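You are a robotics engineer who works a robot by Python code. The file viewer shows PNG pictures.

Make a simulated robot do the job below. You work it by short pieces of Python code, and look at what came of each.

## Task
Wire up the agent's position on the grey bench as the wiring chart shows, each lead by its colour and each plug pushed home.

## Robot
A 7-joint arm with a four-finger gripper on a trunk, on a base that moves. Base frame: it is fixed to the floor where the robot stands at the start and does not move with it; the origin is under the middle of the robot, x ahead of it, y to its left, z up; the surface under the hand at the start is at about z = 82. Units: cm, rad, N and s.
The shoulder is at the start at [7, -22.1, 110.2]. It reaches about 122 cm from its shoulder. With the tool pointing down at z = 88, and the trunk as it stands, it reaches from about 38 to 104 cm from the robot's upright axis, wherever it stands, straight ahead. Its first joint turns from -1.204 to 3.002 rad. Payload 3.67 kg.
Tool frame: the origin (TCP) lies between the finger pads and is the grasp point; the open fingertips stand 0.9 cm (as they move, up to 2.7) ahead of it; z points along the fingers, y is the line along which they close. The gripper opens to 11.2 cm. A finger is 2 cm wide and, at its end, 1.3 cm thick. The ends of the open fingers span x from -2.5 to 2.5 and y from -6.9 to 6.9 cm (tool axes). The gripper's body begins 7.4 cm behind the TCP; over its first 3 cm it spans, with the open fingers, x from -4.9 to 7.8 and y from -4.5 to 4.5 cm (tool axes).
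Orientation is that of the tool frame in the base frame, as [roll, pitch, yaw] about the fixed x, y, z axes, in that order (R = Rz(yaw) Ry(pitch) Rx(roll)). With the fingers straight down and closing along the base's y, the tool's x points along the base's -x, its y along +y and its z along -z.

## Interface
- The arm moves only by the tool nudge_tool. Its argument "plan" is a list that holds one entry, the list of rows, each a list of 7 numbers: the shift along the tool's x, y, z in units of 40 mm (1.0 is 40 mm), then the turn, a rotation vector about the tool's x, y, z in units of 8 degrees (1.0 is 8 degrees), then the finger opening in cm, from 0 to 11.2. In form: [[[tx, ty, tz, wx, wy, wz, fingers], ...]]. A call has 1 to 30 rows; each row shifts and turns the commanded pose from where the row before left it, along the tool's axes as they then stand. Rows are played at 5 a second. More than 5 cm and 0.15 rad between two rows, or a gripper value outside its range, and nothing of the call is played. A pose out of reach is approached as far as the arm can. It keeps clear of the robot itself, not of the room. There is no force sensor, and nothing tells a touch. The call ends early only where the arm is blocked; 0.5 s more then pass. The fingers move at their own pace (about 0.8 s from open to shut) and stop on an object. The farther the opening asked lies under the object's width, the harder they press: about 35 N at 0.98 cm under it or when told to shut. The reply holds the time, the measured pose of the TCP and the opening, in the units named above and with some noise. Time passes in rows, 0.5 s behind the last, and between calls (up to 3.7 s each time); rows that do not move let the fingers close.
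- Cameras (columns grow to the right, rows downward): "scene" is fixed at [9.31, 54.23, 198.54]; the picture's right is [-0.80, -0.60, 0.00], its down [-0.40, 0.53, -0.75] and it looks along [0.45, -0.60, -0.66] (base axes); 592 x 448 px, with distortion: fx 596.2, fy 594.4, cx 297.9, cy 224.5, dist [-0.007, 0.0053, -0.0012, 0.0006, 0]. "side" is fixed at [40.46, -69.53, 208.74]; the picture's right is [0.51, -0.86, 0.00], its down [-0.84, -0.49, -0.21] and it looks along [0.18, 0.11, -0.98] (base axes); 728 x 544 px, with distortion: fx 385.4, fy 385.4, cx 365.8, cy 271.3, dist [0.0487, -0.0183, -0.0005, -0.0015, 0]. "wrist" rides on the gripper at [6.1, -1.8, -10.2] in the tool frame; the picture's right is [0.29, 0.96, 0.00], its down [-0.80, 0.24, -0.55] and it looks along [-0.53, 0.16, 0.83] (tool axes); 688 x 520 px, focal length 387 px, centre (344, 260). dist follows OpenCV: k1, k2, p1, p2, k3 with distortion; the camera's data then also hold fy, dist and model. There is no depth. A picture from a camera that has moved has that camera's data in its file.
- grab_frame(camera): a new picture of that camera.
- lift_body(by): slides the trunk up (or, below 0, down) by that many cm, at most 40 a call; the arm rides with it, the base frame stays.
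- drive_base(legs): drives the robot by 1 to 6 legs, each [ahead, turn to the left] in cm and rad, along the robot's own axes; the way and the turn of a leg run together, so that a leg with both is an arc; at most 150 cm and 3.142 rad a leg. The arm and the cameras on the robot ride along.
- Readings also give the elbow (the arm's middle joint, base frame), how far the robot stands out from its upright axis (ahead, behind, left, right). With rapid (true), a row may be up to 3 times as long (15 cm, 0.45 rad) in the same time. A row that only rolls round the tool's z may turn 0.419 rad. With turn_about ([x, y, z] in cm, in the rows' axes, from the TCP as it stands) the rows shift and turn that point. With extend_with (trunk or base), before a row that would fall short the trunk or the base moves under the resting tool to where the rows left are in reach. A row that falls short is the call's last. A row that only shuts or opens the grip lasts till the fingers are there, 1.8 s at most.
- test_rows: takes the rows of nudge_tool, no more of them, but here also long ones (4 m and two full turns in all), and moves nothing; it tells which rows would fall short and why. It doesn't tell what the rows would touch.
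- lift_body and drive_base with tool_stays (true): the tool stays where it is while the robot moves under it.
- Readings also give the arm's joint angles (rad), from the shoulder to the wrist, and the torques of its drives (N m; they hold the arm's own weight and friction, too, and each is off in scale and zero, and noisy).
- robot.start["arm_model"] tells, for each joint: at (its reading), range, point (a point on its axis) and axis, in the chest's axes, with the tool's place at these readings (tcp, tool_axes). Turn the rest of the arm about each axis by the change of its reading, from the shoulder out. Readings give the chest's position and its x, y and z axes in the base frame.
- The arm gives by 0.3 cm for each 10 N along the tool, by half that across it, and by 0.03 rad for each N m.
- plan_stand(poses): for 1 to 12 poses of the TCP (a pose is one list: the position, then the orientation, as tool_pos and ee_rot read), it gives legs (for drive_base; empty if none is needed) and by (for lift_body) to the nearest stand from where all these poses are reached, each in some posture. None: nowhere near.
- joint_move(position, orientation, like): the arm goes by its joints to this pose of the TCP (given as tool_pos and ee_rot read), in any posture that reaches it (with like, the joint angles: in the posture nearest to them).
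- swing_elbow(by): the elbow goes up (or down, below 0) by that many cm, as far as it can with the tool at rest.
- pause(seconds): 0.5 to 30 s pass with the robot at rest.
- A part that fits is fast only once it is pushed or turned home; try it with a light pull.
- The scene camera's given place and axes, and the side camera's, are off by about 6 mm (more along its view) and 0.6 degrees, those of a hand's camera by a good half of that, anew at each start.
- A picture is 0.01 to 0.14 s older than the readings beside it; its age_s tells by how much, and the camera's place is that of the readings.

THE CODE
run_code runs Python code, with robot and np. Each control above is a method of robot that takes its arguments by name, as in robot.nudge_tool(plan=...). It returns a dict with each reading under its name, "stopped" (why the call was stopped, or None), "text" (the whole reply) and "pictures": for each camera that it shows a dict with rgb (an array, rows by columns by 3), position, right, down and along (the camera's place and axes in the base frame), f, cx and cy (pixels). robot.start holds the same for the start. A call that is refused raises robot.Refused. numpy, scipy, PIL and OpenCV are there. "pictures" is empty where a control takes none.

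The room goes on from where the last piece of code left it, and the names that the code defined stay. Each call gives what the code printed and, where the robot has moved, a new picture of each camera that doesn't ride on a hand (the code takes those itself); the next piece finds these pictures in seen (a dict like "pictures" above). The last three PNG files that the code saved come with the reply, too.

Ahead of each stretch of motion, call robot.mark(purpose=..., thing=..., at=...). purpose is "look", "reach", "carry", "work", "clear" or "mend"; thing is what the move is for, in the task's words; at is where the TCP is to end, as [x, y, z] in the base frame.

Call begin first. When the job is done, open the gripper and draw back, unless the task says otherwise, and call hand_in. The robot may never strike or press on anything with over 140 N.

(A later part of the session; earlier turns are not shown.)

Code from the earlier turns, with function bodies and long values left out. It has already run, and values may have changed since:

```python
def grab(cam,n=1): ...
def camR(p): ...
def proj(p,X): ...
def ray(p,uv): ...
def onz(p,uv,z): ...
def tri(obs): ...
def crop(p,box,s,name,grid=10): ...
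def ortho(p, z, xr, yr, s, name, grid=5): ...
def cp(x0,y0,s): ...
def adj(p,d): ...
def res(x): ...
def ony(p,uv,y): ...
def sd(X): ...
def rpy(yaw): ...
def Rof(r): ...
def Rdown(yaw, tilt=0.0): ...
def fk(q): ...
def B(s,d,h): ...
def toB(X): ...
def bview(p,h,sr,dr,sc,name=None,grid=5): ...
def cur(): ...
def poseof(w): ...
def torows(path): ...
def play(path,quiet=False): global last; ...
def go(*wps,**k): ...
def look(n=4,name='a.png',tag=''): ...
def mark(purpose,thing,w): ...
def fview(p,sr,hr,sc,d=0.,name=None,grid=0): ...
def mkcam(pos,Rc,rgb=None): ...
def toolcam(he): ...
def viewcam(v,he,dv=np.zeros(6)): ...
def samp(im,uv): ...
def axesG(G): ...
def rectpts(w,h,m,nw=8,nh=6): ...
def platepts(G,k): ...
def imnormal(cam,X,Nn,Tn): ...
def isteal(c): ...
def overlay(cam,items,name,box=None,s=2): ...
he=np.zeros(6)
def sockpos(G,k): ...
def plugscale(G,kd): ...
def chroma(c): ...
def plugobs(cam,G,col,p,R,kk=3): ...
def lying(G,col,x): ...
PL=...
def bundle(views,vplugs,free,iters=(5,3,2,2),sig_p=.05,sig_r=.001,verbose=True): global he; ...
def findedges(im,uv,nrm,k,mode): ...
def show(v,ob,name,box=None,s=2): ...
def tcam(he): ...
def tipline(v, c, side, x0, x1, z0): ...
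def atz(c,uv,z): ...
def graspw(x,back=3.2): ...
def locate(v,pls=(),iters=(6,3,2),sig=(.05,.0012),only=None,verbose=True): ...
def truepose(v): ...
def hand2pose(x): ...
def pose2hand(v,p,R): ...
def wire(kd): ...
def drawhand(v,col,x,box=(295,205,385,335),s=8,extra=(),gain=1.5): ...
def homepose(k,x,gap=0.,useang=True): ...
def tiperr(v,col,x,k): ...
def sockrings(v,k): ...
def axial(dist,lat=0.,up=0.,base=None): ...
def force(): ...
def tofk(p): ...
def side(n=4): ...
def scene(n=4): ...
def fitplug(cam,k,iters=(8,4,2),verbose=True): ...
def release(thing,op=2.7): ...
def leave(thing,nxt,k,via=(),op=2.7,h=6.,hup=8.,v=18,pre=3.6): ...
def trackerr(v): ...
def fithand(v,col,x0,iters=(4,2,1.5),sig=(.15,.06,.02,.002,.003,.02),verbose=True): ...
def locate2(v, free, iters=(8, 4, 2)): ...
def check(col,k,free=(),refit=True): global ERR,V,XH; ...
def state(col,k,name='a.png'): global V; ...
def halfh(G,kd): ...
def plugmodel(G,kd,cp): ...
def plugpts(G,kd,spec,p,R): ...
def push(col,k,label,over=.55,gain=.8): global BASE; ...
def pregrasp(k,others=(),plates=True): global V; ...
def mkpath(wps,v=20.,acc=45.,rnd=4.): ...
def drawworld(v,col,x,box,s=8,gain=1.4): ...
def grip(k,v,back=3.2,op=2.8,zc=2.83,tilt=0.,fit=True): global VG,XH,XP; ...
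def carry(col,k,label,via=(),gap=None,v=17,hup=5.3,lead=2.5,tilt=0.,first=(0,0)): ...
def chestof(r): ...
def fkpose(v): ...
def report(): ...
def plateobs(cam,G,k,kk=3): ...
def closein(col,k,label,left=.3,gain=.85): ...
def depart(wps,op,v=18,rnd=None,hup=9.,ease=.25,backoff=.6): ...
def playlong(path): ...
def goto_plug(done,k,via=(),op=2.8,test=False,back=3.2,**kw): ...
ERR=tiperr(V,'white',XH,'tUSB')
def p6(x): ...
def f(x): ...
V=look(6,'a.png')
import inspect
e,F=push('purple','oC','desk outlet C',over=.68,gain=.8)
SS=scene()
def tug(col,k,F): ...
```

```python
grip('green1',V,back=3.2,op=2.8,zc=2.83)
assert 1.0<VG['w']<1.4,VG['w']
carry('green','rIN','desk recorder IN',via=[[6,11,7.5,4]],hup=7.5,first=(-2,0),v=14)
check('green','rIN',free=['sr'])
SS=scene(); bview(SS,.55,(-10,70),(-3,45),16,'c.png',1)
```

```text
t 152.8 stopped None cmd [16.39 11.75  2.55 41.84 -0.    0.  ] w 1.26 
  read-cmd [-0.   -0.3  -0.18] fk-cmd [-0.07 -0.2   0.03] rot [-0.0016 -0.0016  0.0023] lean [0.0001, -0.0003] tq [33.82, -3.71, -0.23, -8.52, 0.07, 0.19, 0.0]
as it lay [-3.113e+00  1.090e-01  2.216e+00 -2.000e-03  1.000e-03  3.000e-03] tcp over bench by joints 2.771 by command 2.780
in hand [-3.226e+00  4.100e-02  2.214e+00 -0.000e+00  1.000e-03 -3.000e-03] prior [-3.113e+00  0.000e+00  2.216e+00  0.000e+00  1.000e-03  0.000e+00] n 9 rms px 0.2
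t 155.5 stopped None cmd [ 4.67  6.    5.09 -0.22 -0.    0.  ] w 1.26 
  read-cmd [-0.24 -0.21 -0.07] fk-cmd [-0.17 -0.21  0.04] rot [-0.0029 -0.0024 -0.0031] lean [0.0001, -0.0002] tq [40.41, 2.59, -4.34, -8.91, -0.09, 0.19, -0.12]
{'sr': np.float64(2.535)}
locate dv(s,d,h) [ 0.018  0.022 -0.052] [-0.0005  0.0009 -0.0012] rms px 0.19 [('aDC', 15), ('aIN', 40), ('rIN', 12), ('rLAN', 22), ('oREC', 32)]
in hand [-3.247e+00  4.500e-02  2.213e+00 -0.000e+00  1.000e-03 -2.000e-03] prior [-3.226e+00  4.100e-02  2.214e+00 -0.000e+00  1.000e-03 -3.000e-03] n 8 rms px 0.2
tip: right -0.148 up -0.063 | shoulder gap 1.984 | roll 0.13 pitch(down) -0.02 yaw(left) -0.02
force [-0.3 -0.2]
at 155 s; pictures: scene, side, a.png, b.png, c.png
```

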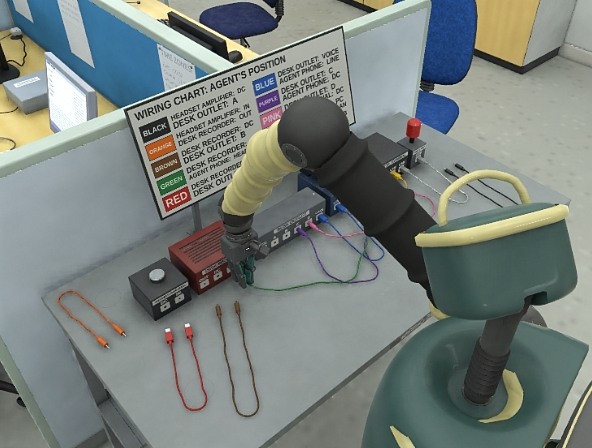

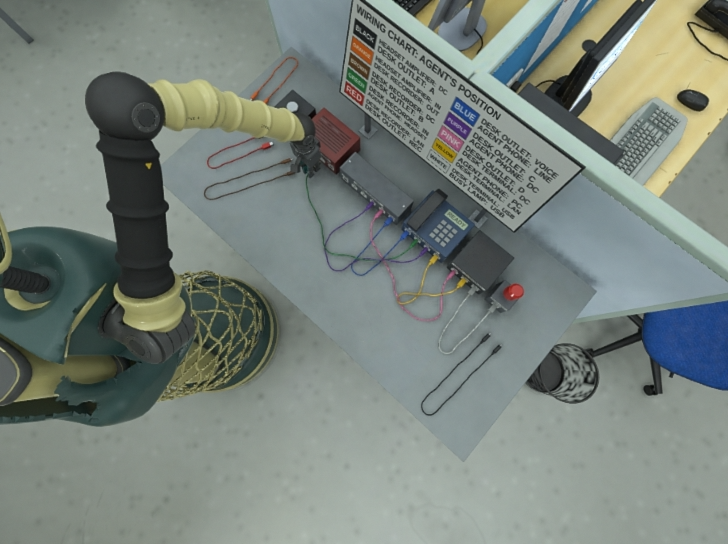

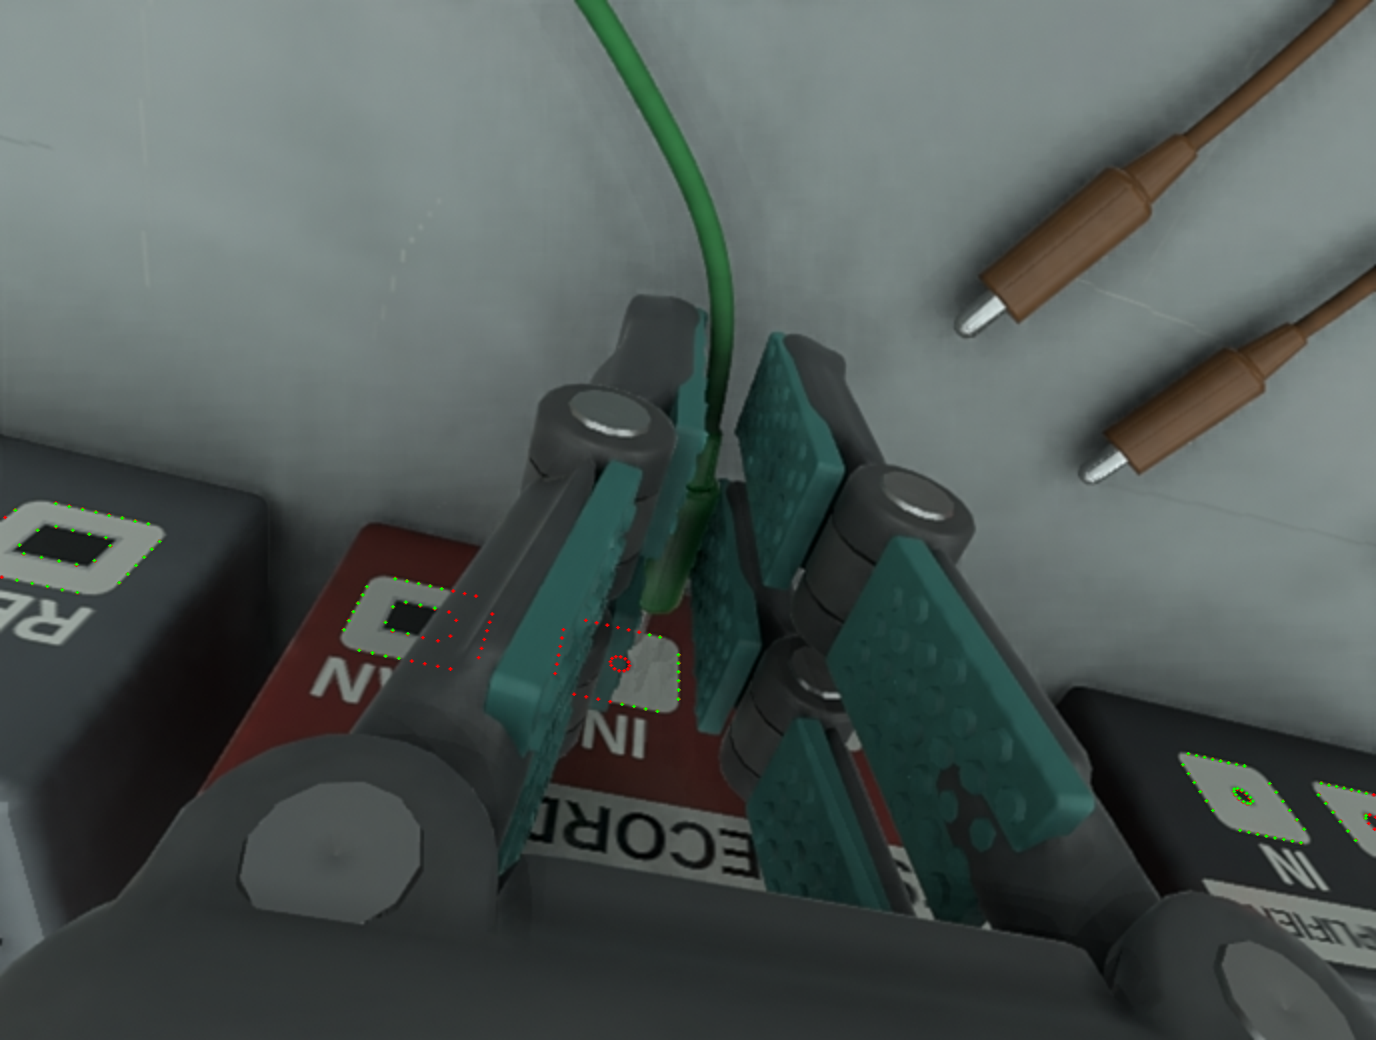

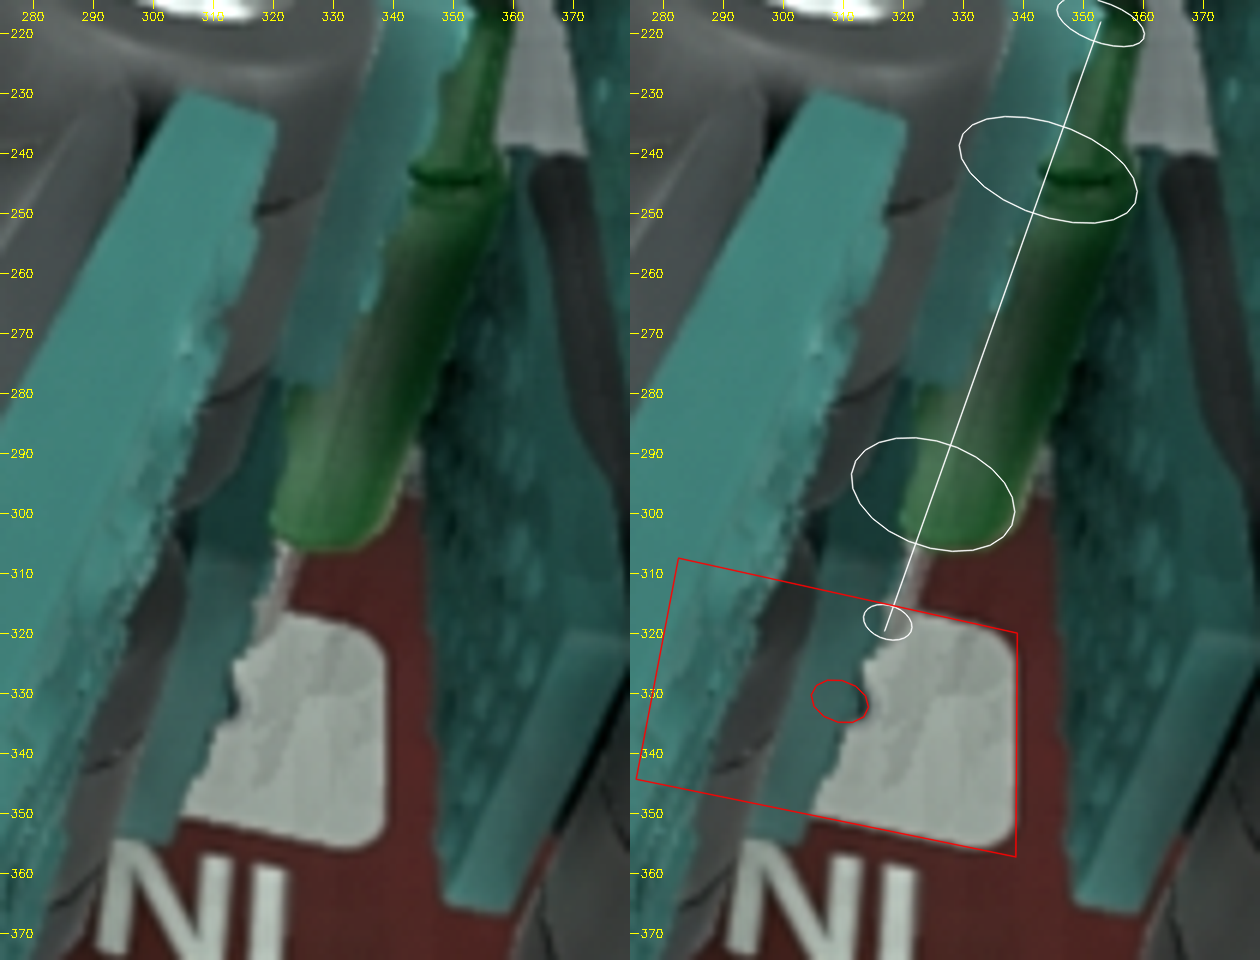

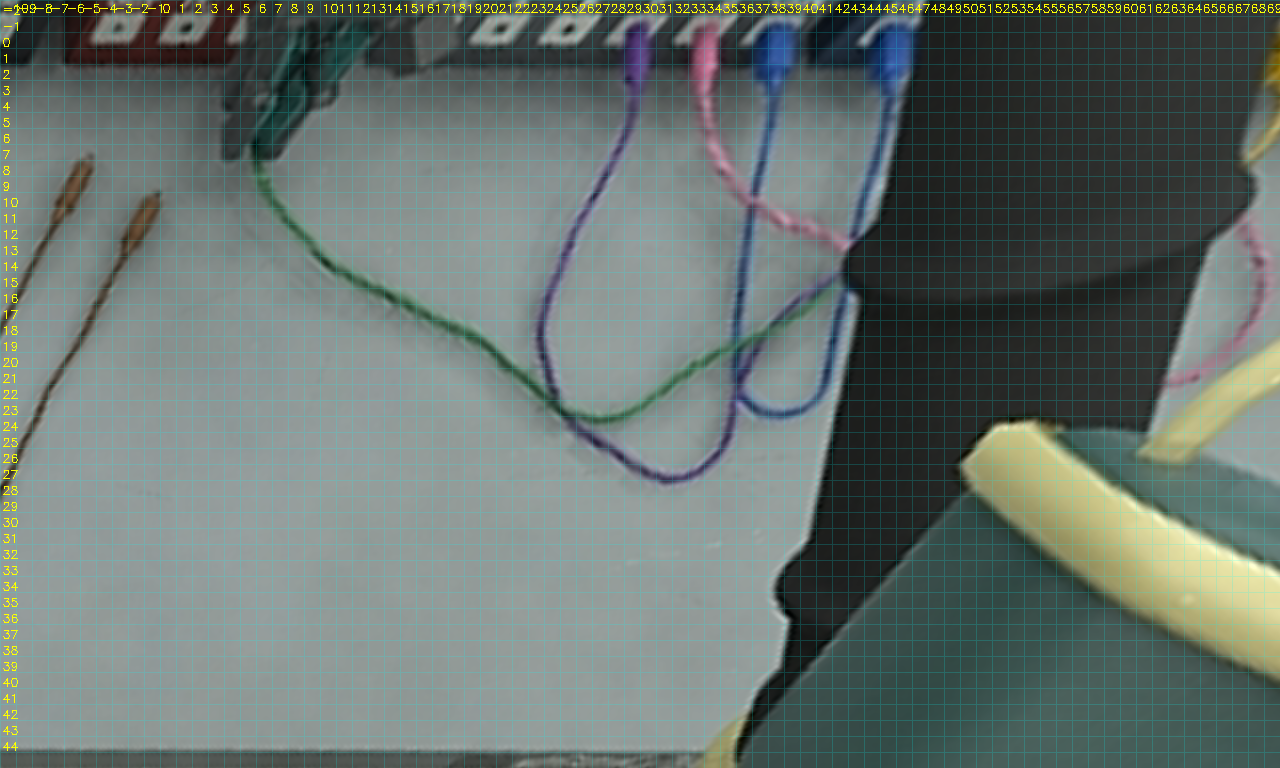

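```python
closein('green','rIN','desk recorder IN',gain=.75)
if abs(ERR[0][0])<.11 and abs(ERR[0][2])<.11:
    e,F=push('green','rIN','desk recorder IN',over=.62,gain=.85)
    if abs(e[1])<.09 and F[0]>9: tug('green','rIN',F)
```

```text
t 156.4 stopped None cmd [ 4.78  5.61  5.14 -0.22 -0.    0.  ] w 1.26 
  read-cmd [-0.19 -0.27 -0.03] fk-cmd [-0.15 -0.18 -0.04] rot [-0.0028 -0.0012 -0.0047] lean [0.0002, -0.0003] tq [39.65, 3.6, -6.14, -9.36, -0.06, 0.35, 0.0]
locate dv(s,d,h) [ 0.083 -0.013  0.029] [-0.0003  0.0005 -0.0019] rms px 0.22 [('aDC', 10), ('aIN', 40), ('rIN', 19), ('rLAN', 22), ('oREC', 34)]
tip: right 0.040 up -0.018 | shoulder gap 1.604 | roll 0.14 pitch(down) 0.03 yaw(left) 0.03
force [ 0.4 -0.2]
t 158.0 stopped None cmd [ 4.76  3.39  5.15 -0.22 -0.    0.  ] w 1.26 
  read-cmd [-0.09  0.3  -0.09] fk-cmd [-0.17  0.2  -0.17] rot [-0.0006  0.0077 -0.0019] lean [-0.0007, 0.0002] tq [40.79, 4.08, -8.05, -15.7, -0.3, 3.29, 0.22]
tip: right -0.041 up -0.114 | shoulder gap -0.110 | roll -0.03 pitch(down) 0.56 yaw(left) -0.11
force [11.8  4.3]
at 158 s; pictures: scene, side, b.png, a.png
```

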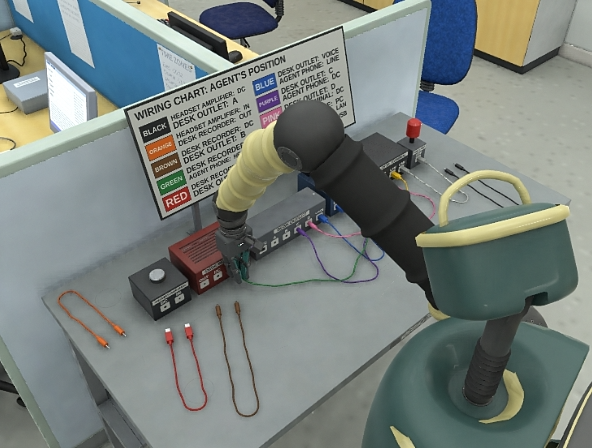

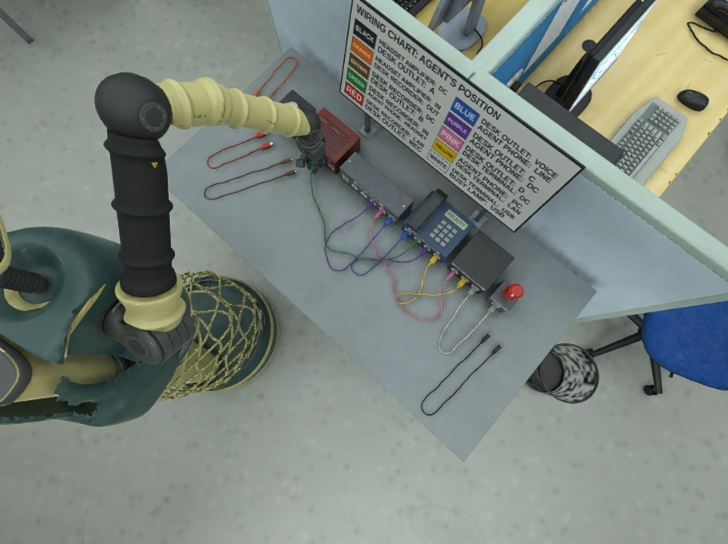

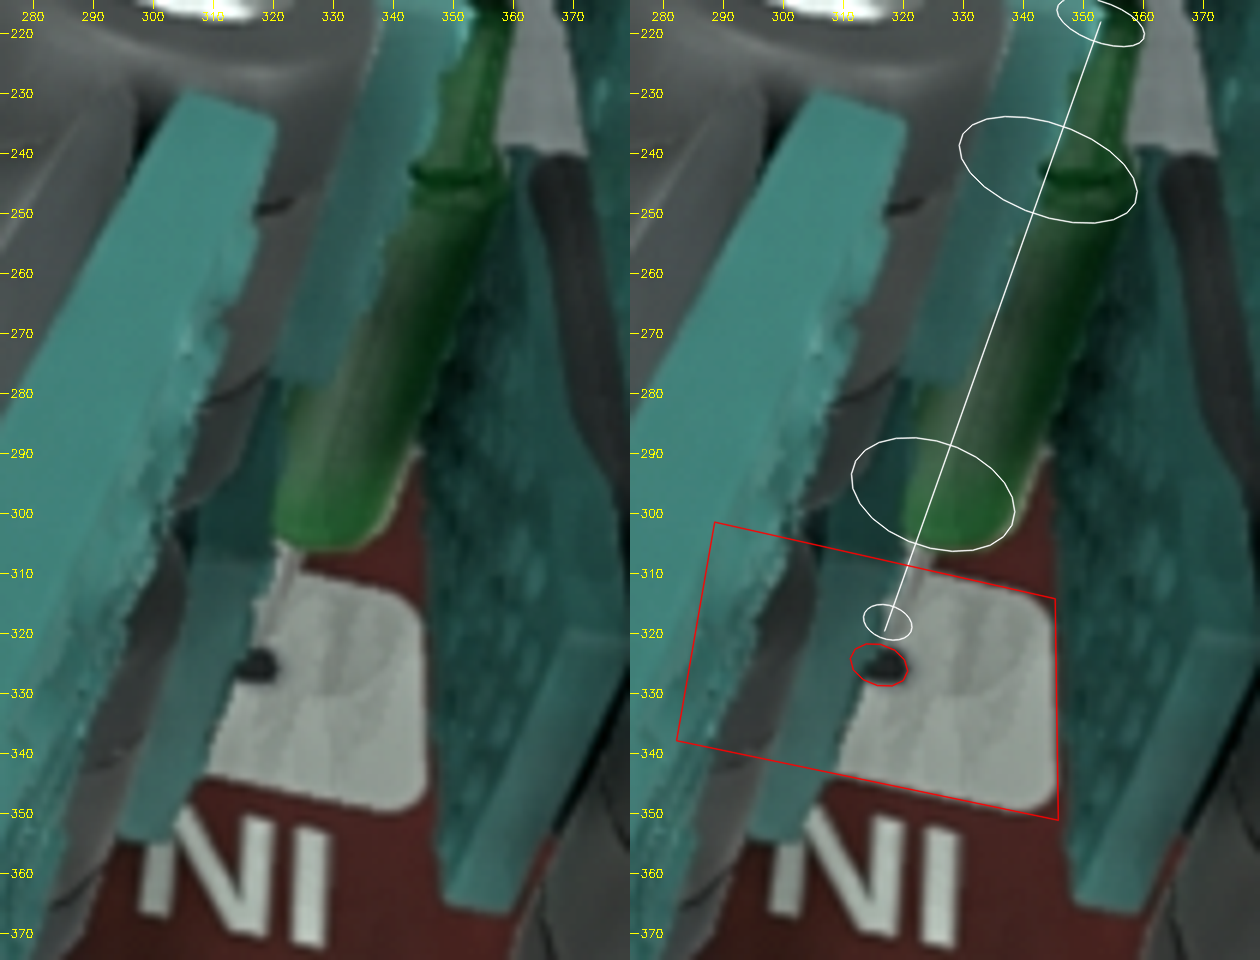

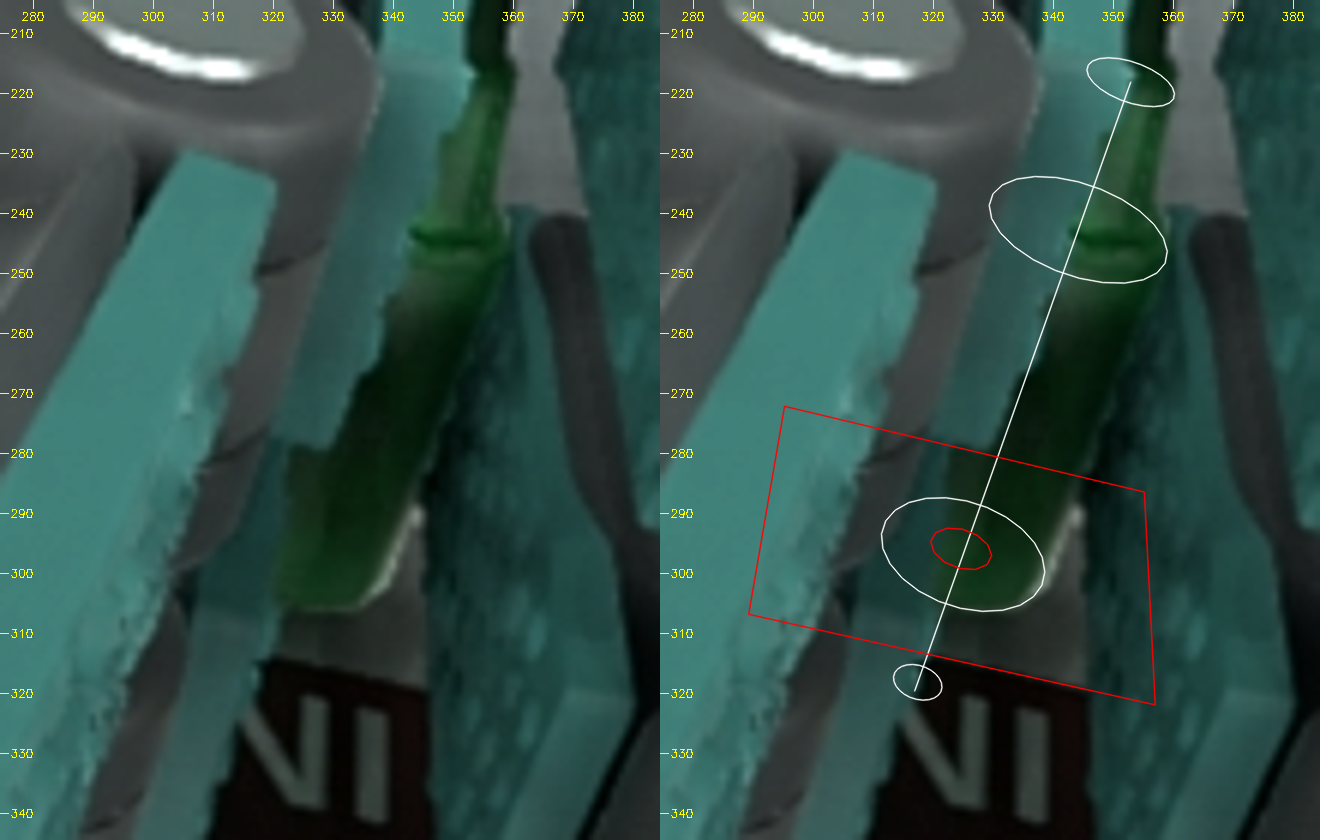

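```python
tug('green','rIN',F)
c=viewcam(V,he,V['dv'])
for k in ('brown1','brown2'): fitplug(c,k,(4,2))
SS=scene(); bview(SS,.55,(-45,45),(-30,45),14,'c.png',1)
```

```text
t 158.8 stopped None cmd [ 4.76  4.15  5.15 -0.22 -0.    0.  ] w 1.26 
  read-cmd [-0.29 -0.5  -0.31] fk-cmd [-0.26 -0.37 -0.04] rot [-0.0001 -0.0087 -0.0009] lean [0.0007, -0.0003] tq [40.71, 2.18, -4.24, -7.5, -0.52, -1.42, 0.22]
tip: right -0.041 up -0.104 | shoulder gap -0.102 | roll -0.08 pitch(down) -0.36 yaw(left) -0.16
force [-7.4  1.7]
brown1 [ -4.7    7.21 -27.87] was [ -4.73   7.22 -28.48] n 38 rms px 0.26
brown2 [ -0.47   9.44 -28.09] was [ -0.46   9.51 -28.47] n 36 rms px 0.25
at 159 s; pictures: scene, side, b.png, c.png
```

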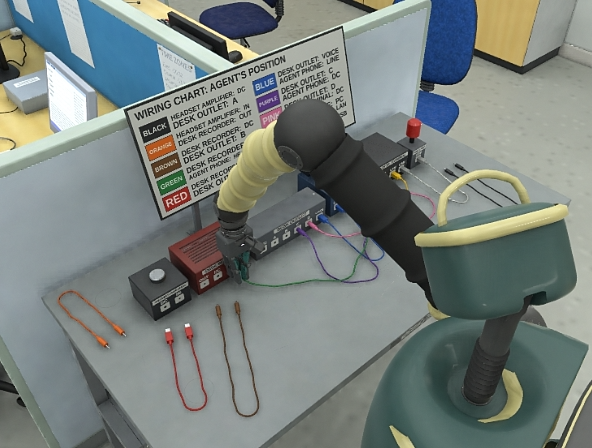

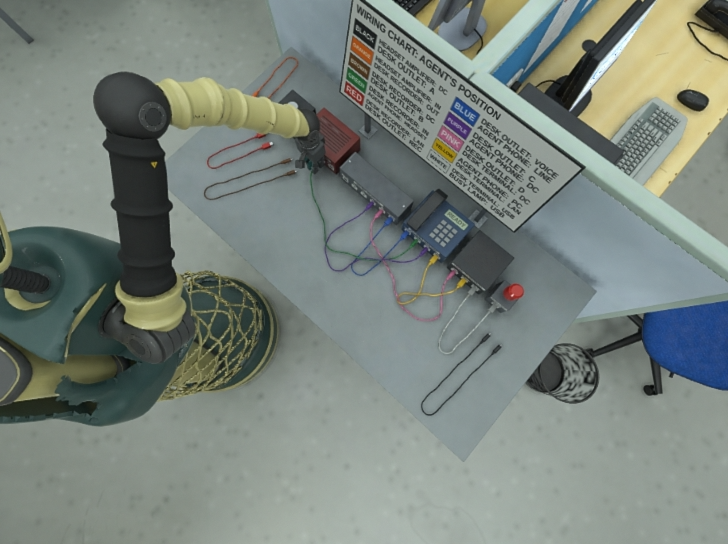

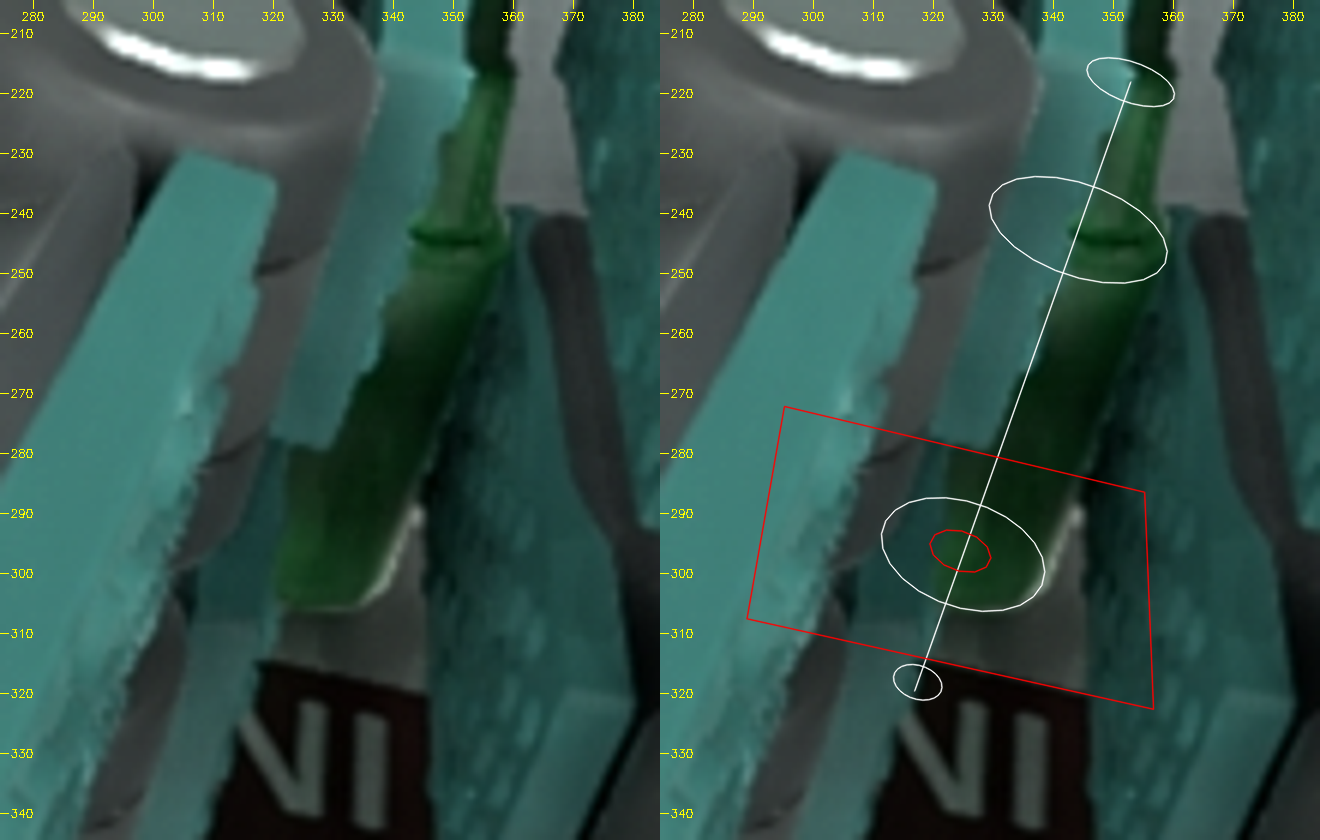

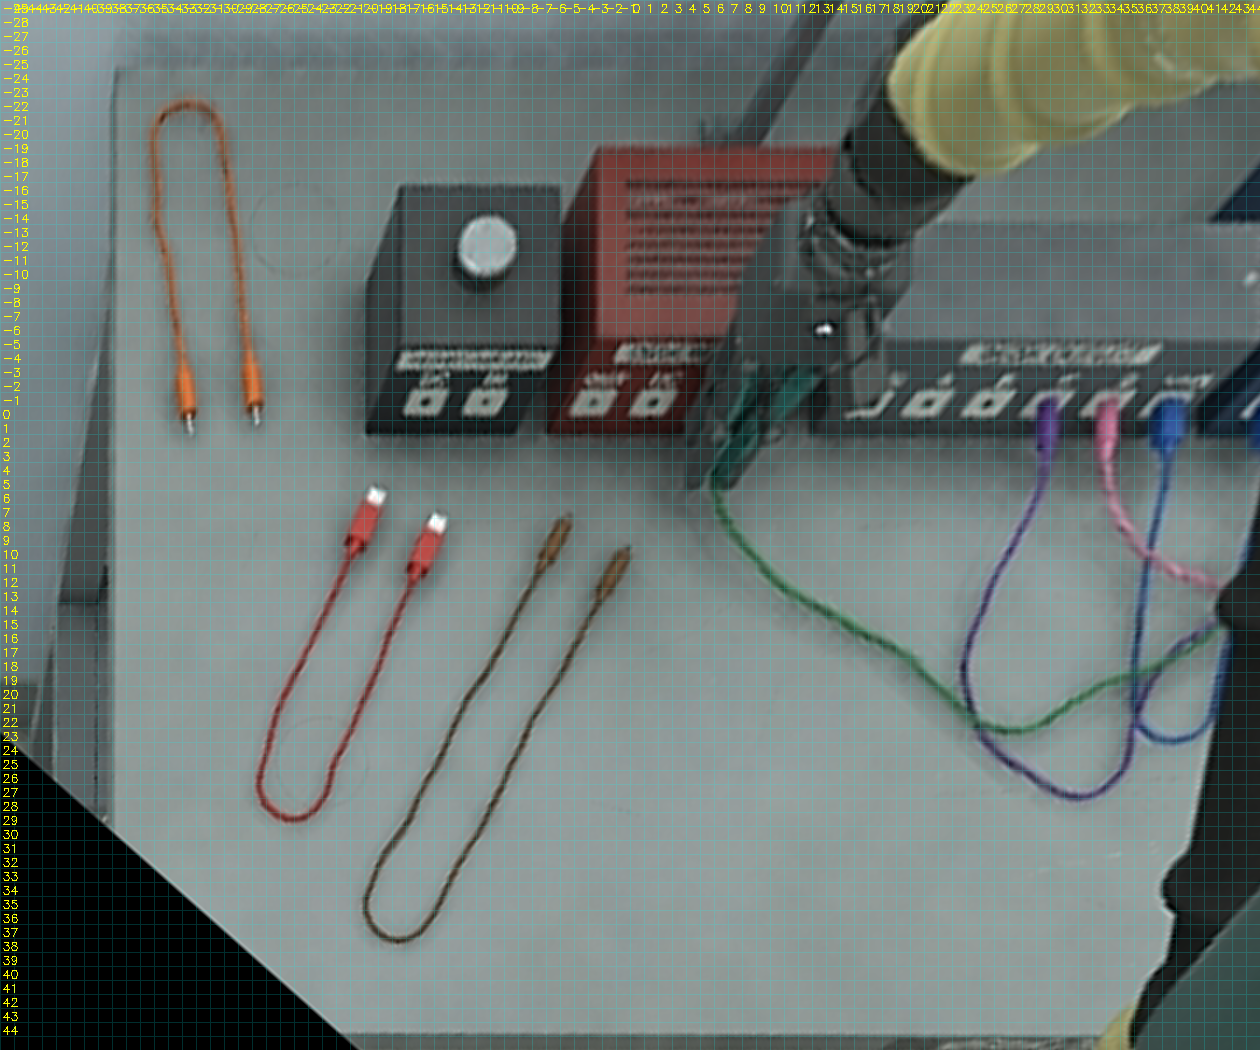

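```python
goto_plug('green lead plug','brown2',via=[],op=2.8,v=16,ease=.33)
pregrasp('brown2',others=())
```

```text
t 161.2 stopped None cmd [ -1.97  12.26   6.   -28.09  -0.     3.6 ] w 3.5 
  read-cmd [-0.13 -0.16 -0.07] fk-cmd [-0.2  -0.17  0.  ] rot [0.0011 0.0031 0.0006] lean [0.0001, -0.0002] tq [36.1, 6.71, -2.63, -9.21, -0.3, 0.08, 0.1]
locate dv(s,d,h) [ 0.07  -0.038 -0.024] [-0.0003  0.0005 -0.001 ] rms px 0.19 [('aDC', 35), ('aIN', 24), ('rDC', 40), ('rIN', 10), ('oA', 35)]
brown2 [ -0.51   9.45 -28.1 ] was [ -0.47   9.44 -28.09] n 43 rms px 0.19
at 161 s; pictures: scene, side, a.png
```

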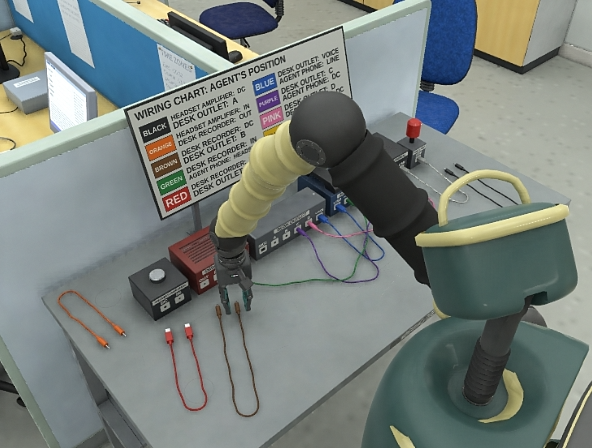

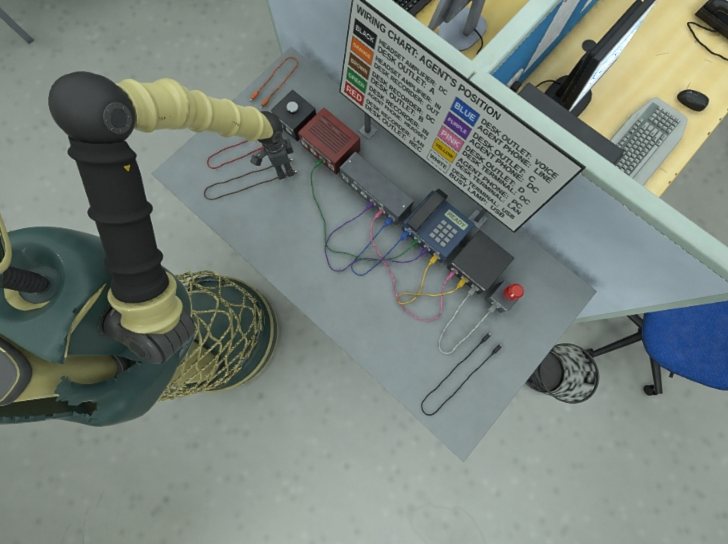

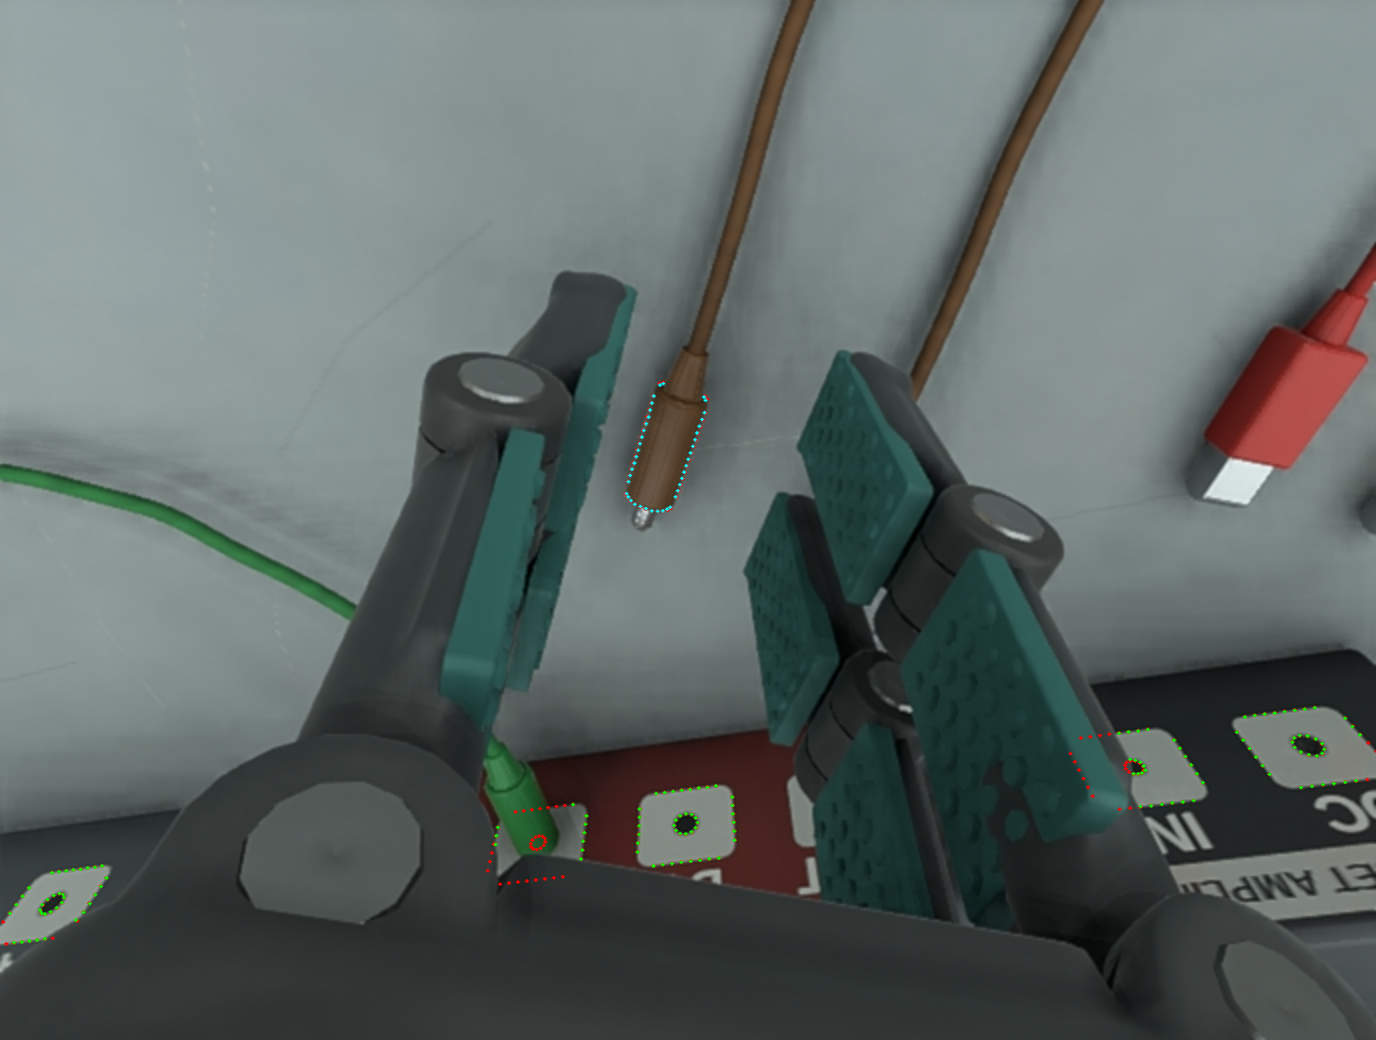

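```python
grip('brown2',V,back=3.2,op=2.8,zc=2.83)
assert 1.05<VG['w']<1.45,VG['w']
carry('brown','oB','desk outlet B',via=[[21,14,12,-3]],hup=12,first=(3,2.5),v=17)
check('brown','oB')
SS=scene(); bview(SS,.55,(-35,45),(-3,45),16,'c.png',1)
```

```text
t 163.0 stopped None cmd [ -1.93  12.38   2.55 -28.1   -0.     0.  ] w 1.24 
  read-cmd [-0.01 -0.13 -0.13] fk-cmd [-0.02 -0.12 -0.04] rot [ 0.0015 -0.0017  0.0007] lean [0.0001, -0.0001] tq [35.78, 5.77, -1.23, -8.63, -0.25, 0.36, -0.02]
as it lay [-3.083e+00  1.070e-01  2.153e+00  2.000e-03  2.000e-03  2.000e-03] tcp over bench by joints 2.679 by command 2.780
in hand [-3.111e+00  0.000e+00  2.153e+00 -0.000e+00  2.000e-03 -5.000e-03] prior [-3.083e+00  0.000e+00  2.153e+00  0.000e+00  2.000e-03  0.000e+00] n 14 rms px 0.21
t 166.4 stopped None cmd [23.88  5.55  5.03 -0.22 -0.    0.  ] w 1.24 
  read-cmd [-0.06 -0.32 -0.28] fk-cmd [ 0.01 -0.19 -0.16] rot [ 0.0044 -0.0026  0.0043] lean [0.0003, -0.0003] tq [38.44, -10.44, 0.4, -9.32, -0.21, 0.21, 0.03]
locate dv(s,d,h) [ 0.03   0.009 -0.021] [0.0006 0.0003 0.0005] rms px 0.19 [('rIN', 12), ('rLAN', 40), ('oB', 14), ('oC', 10), ('oD', 21), ('oVOICE', 9)]
in hand [-3.122e+00 -2.000e-03  2.154e+00 -0.000e+00  2.000e-03 -5.000e-03] prior [-3.111e+00  0.000e+00  2.153e+00 -0.000e+00  2.000e-03 -5.000e-03] n 10 rms px 0.24
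tip: right 0.066 up -0.238 | shoulder gap 1.607 | roll -0.22 pitch(down) -0.03 yaw(left) -0.52
force [-0.3  1. ]
at 166 s; pictures: scene, side, a.png, b.png, c.png
```

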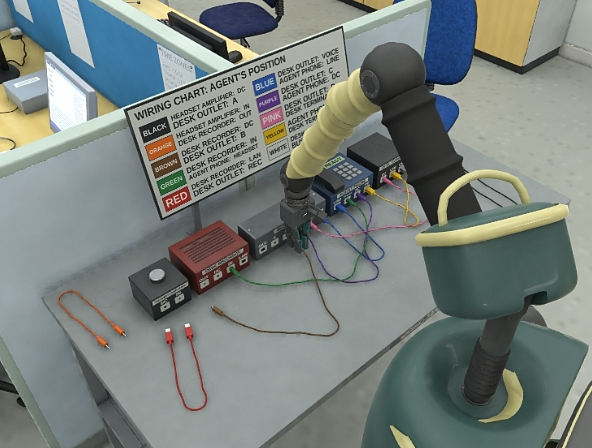

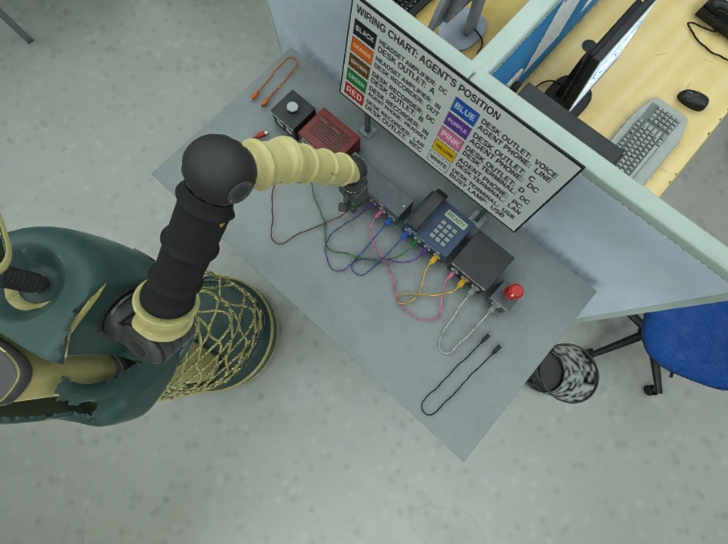

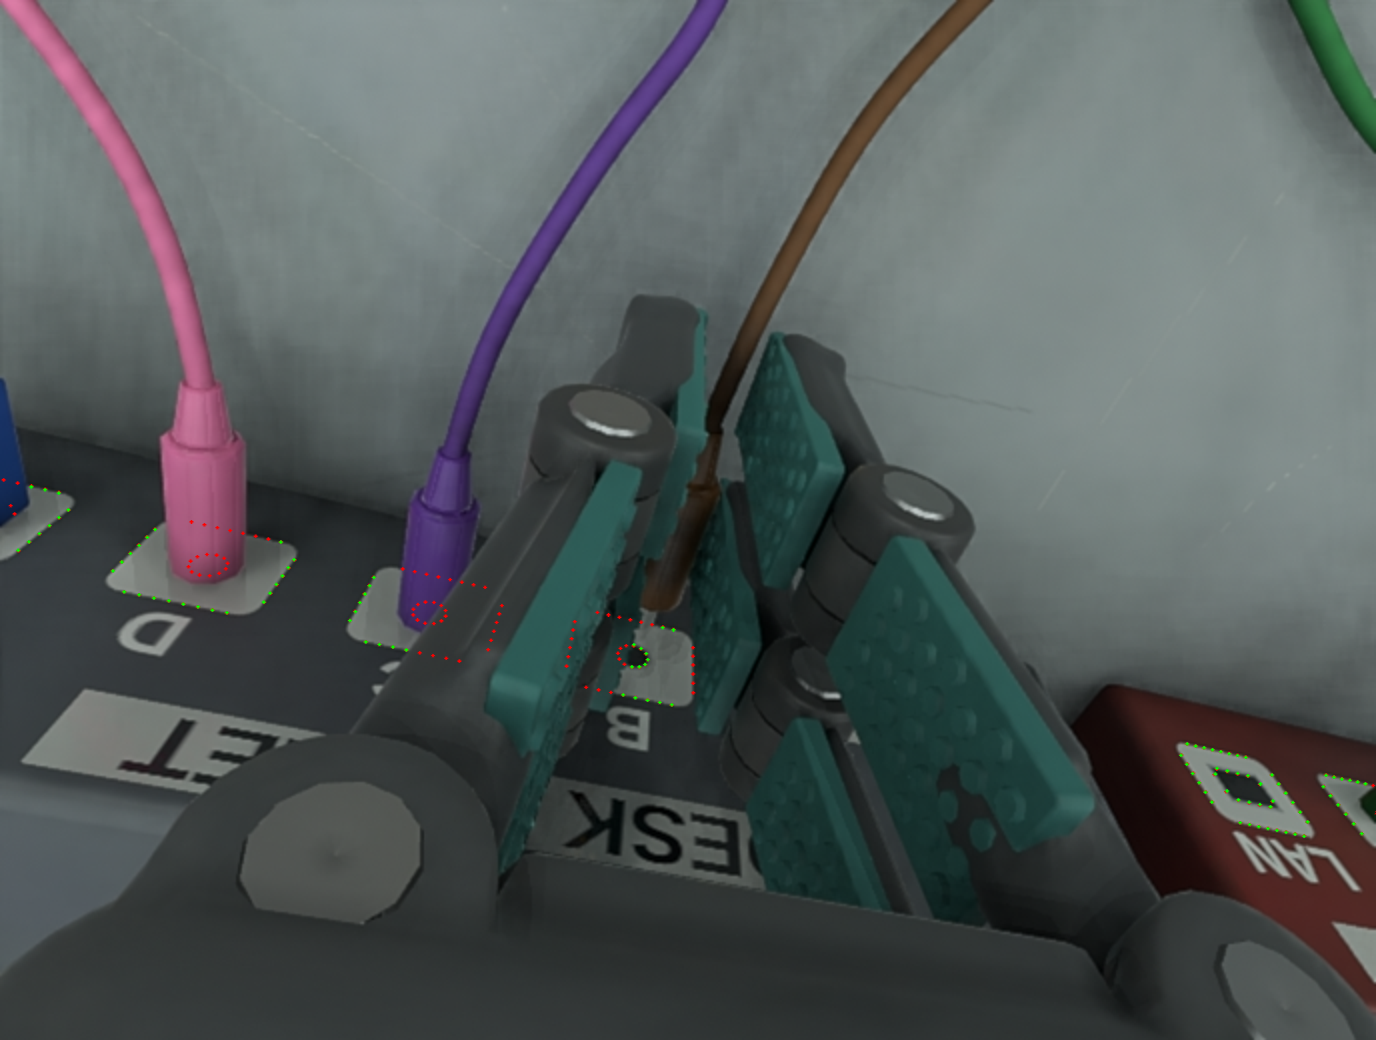

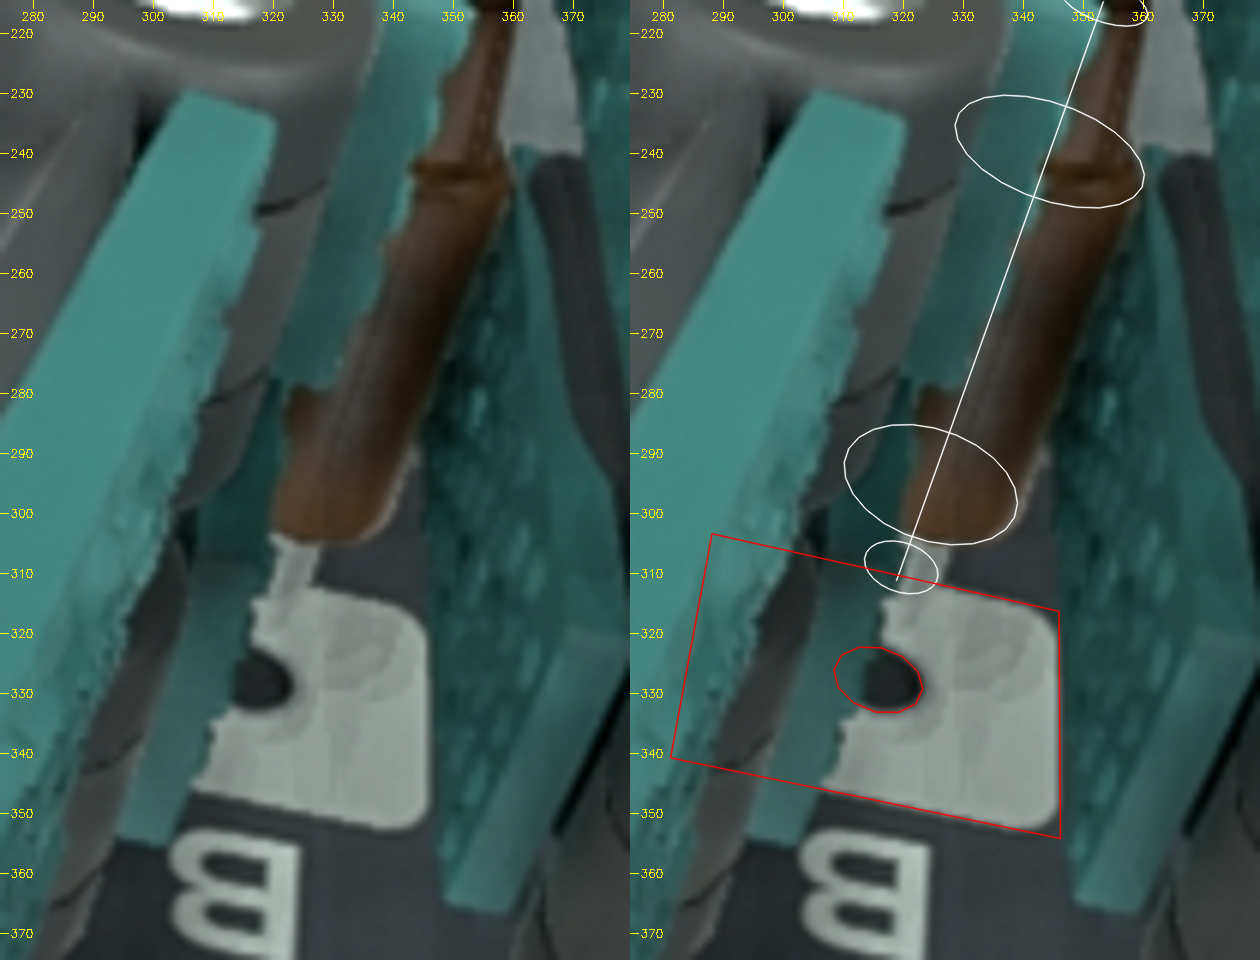

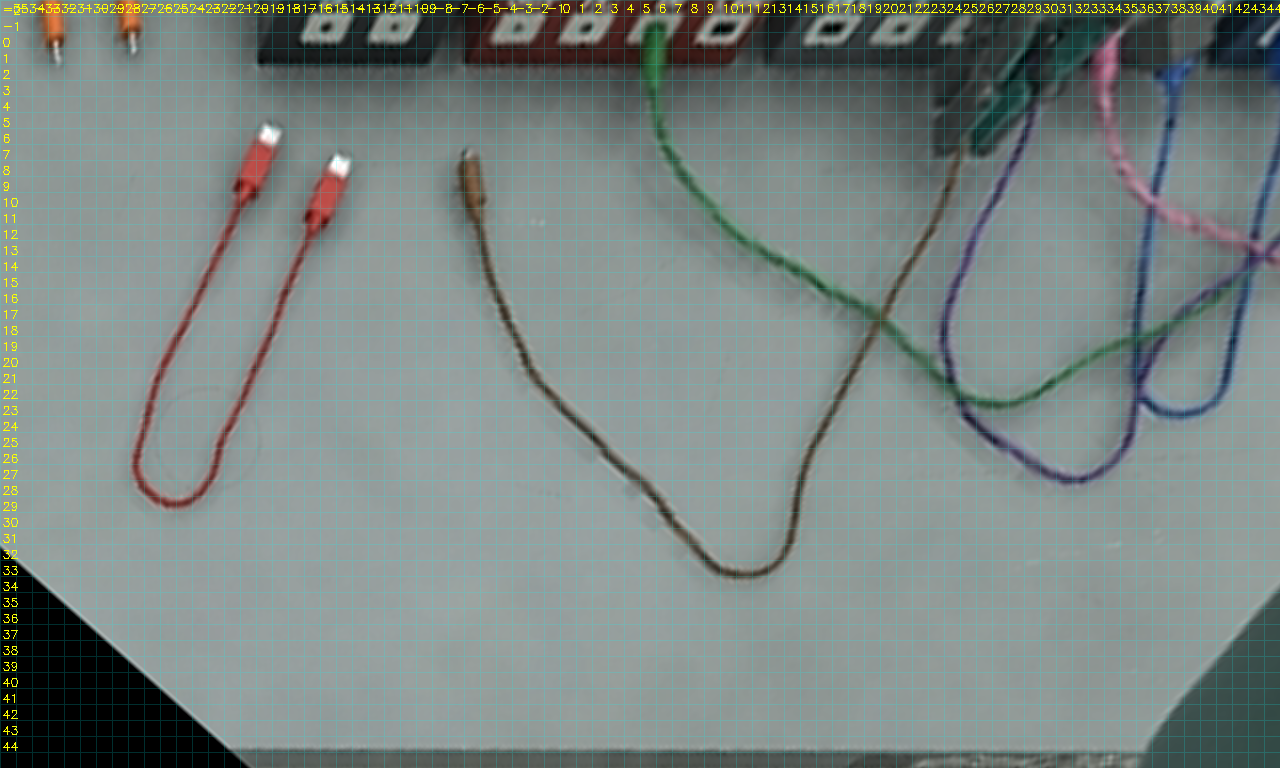

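```python
closein('brown','oB','desk outlet B',gain=.8)
if abs(ERR[0][0])<.12 and abs(ERR[0][2])<.12:
    e,F=push('brown','oB','desk outlet B',over=.62,gain=.85)
    if abs(e[1])<.12 and F[0]>9: tug('brown','oB',F)
SS=scene(); PL['brown1']=[-5.7,7.4,10]; fitplug(SS,'brown1',(3,2,1.5)); PL['brown1'][1]-=.17
```

```text
t 167.6 stopped None cmd [23.83  5.15  5.22 -0.22 -0.    0.  ] w 1.24 
  read-cmd [-0.09 -0.22 -0.19] fk-cmd [-0.07 -0.11 -0.19] rot [ 0.0053 -0.0011  0.0036] lean [0.0003, -0.0005] tq [38.31, -10.25, 1.53, -10.05, -0.04, 0.03, 0.02]
locate dv(s,d,h) [ 0.005 -0.029  0.06 ] [ 0.0015 -0.0002 -0.0002] rms px 0.19 [('rIN', 12), ('rLAN', 40), ('oC', 11), ('oD', 23), ('oVOICE', 9)]
tip: right -0.086 up 0.003 | shoulder gap 1.243 | roll -0.21 pitch(down) 0.04 yaw(left) -0.52
force [-0.9 -0.7]
t 169.0 stopped None cmd [23.91  3.28  5.22 -0.22 -0.    0.  ] w 1.24 
  read-cmd [-0.06  0.35 -0.16] fk-cmd [-0.13  0.35 -0.23] rot [0.0043 0.0126 0.0038] lean [-0.0009, -0.0001] tq [41.14, -11.15, 2.71, -20.06, -0.06, 4.13, 0.12]
tip: right 0.000 up -0.001 | shoulder gap -0.029 | roll -0.20 pitch(down) 0.81 yaw(left) -0.54
force [15.8  1.1]
t 169.6 stopped None cmd [23.91  4.14  5.22 -0.22 -0.    0.  ] w 1.24 
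  read-cmd [-0.06 -0.48 -0.2 ] fk-cmd [-0.17 -0.33 -0.06] rot [ 0.0041 -0.0033  0.0058] lean [0.0006, -0.0007] tq [40.08, -10.32, 1.05, -8.55, 0.05, -0.67, -0.21]
tip: right -0.002 up 0.014 | shoulder gap -0.026 | roll -0.25 pitch(down) -0.05 yaw(left) -0.57
force [-3.7 -1.7]
brown1 [-5.65  7.15  9.62] was [-5.7  7.4 10. ] n 43 rms px 0.15
at 170 s; pictures: scene, side, a.png, b.png
```

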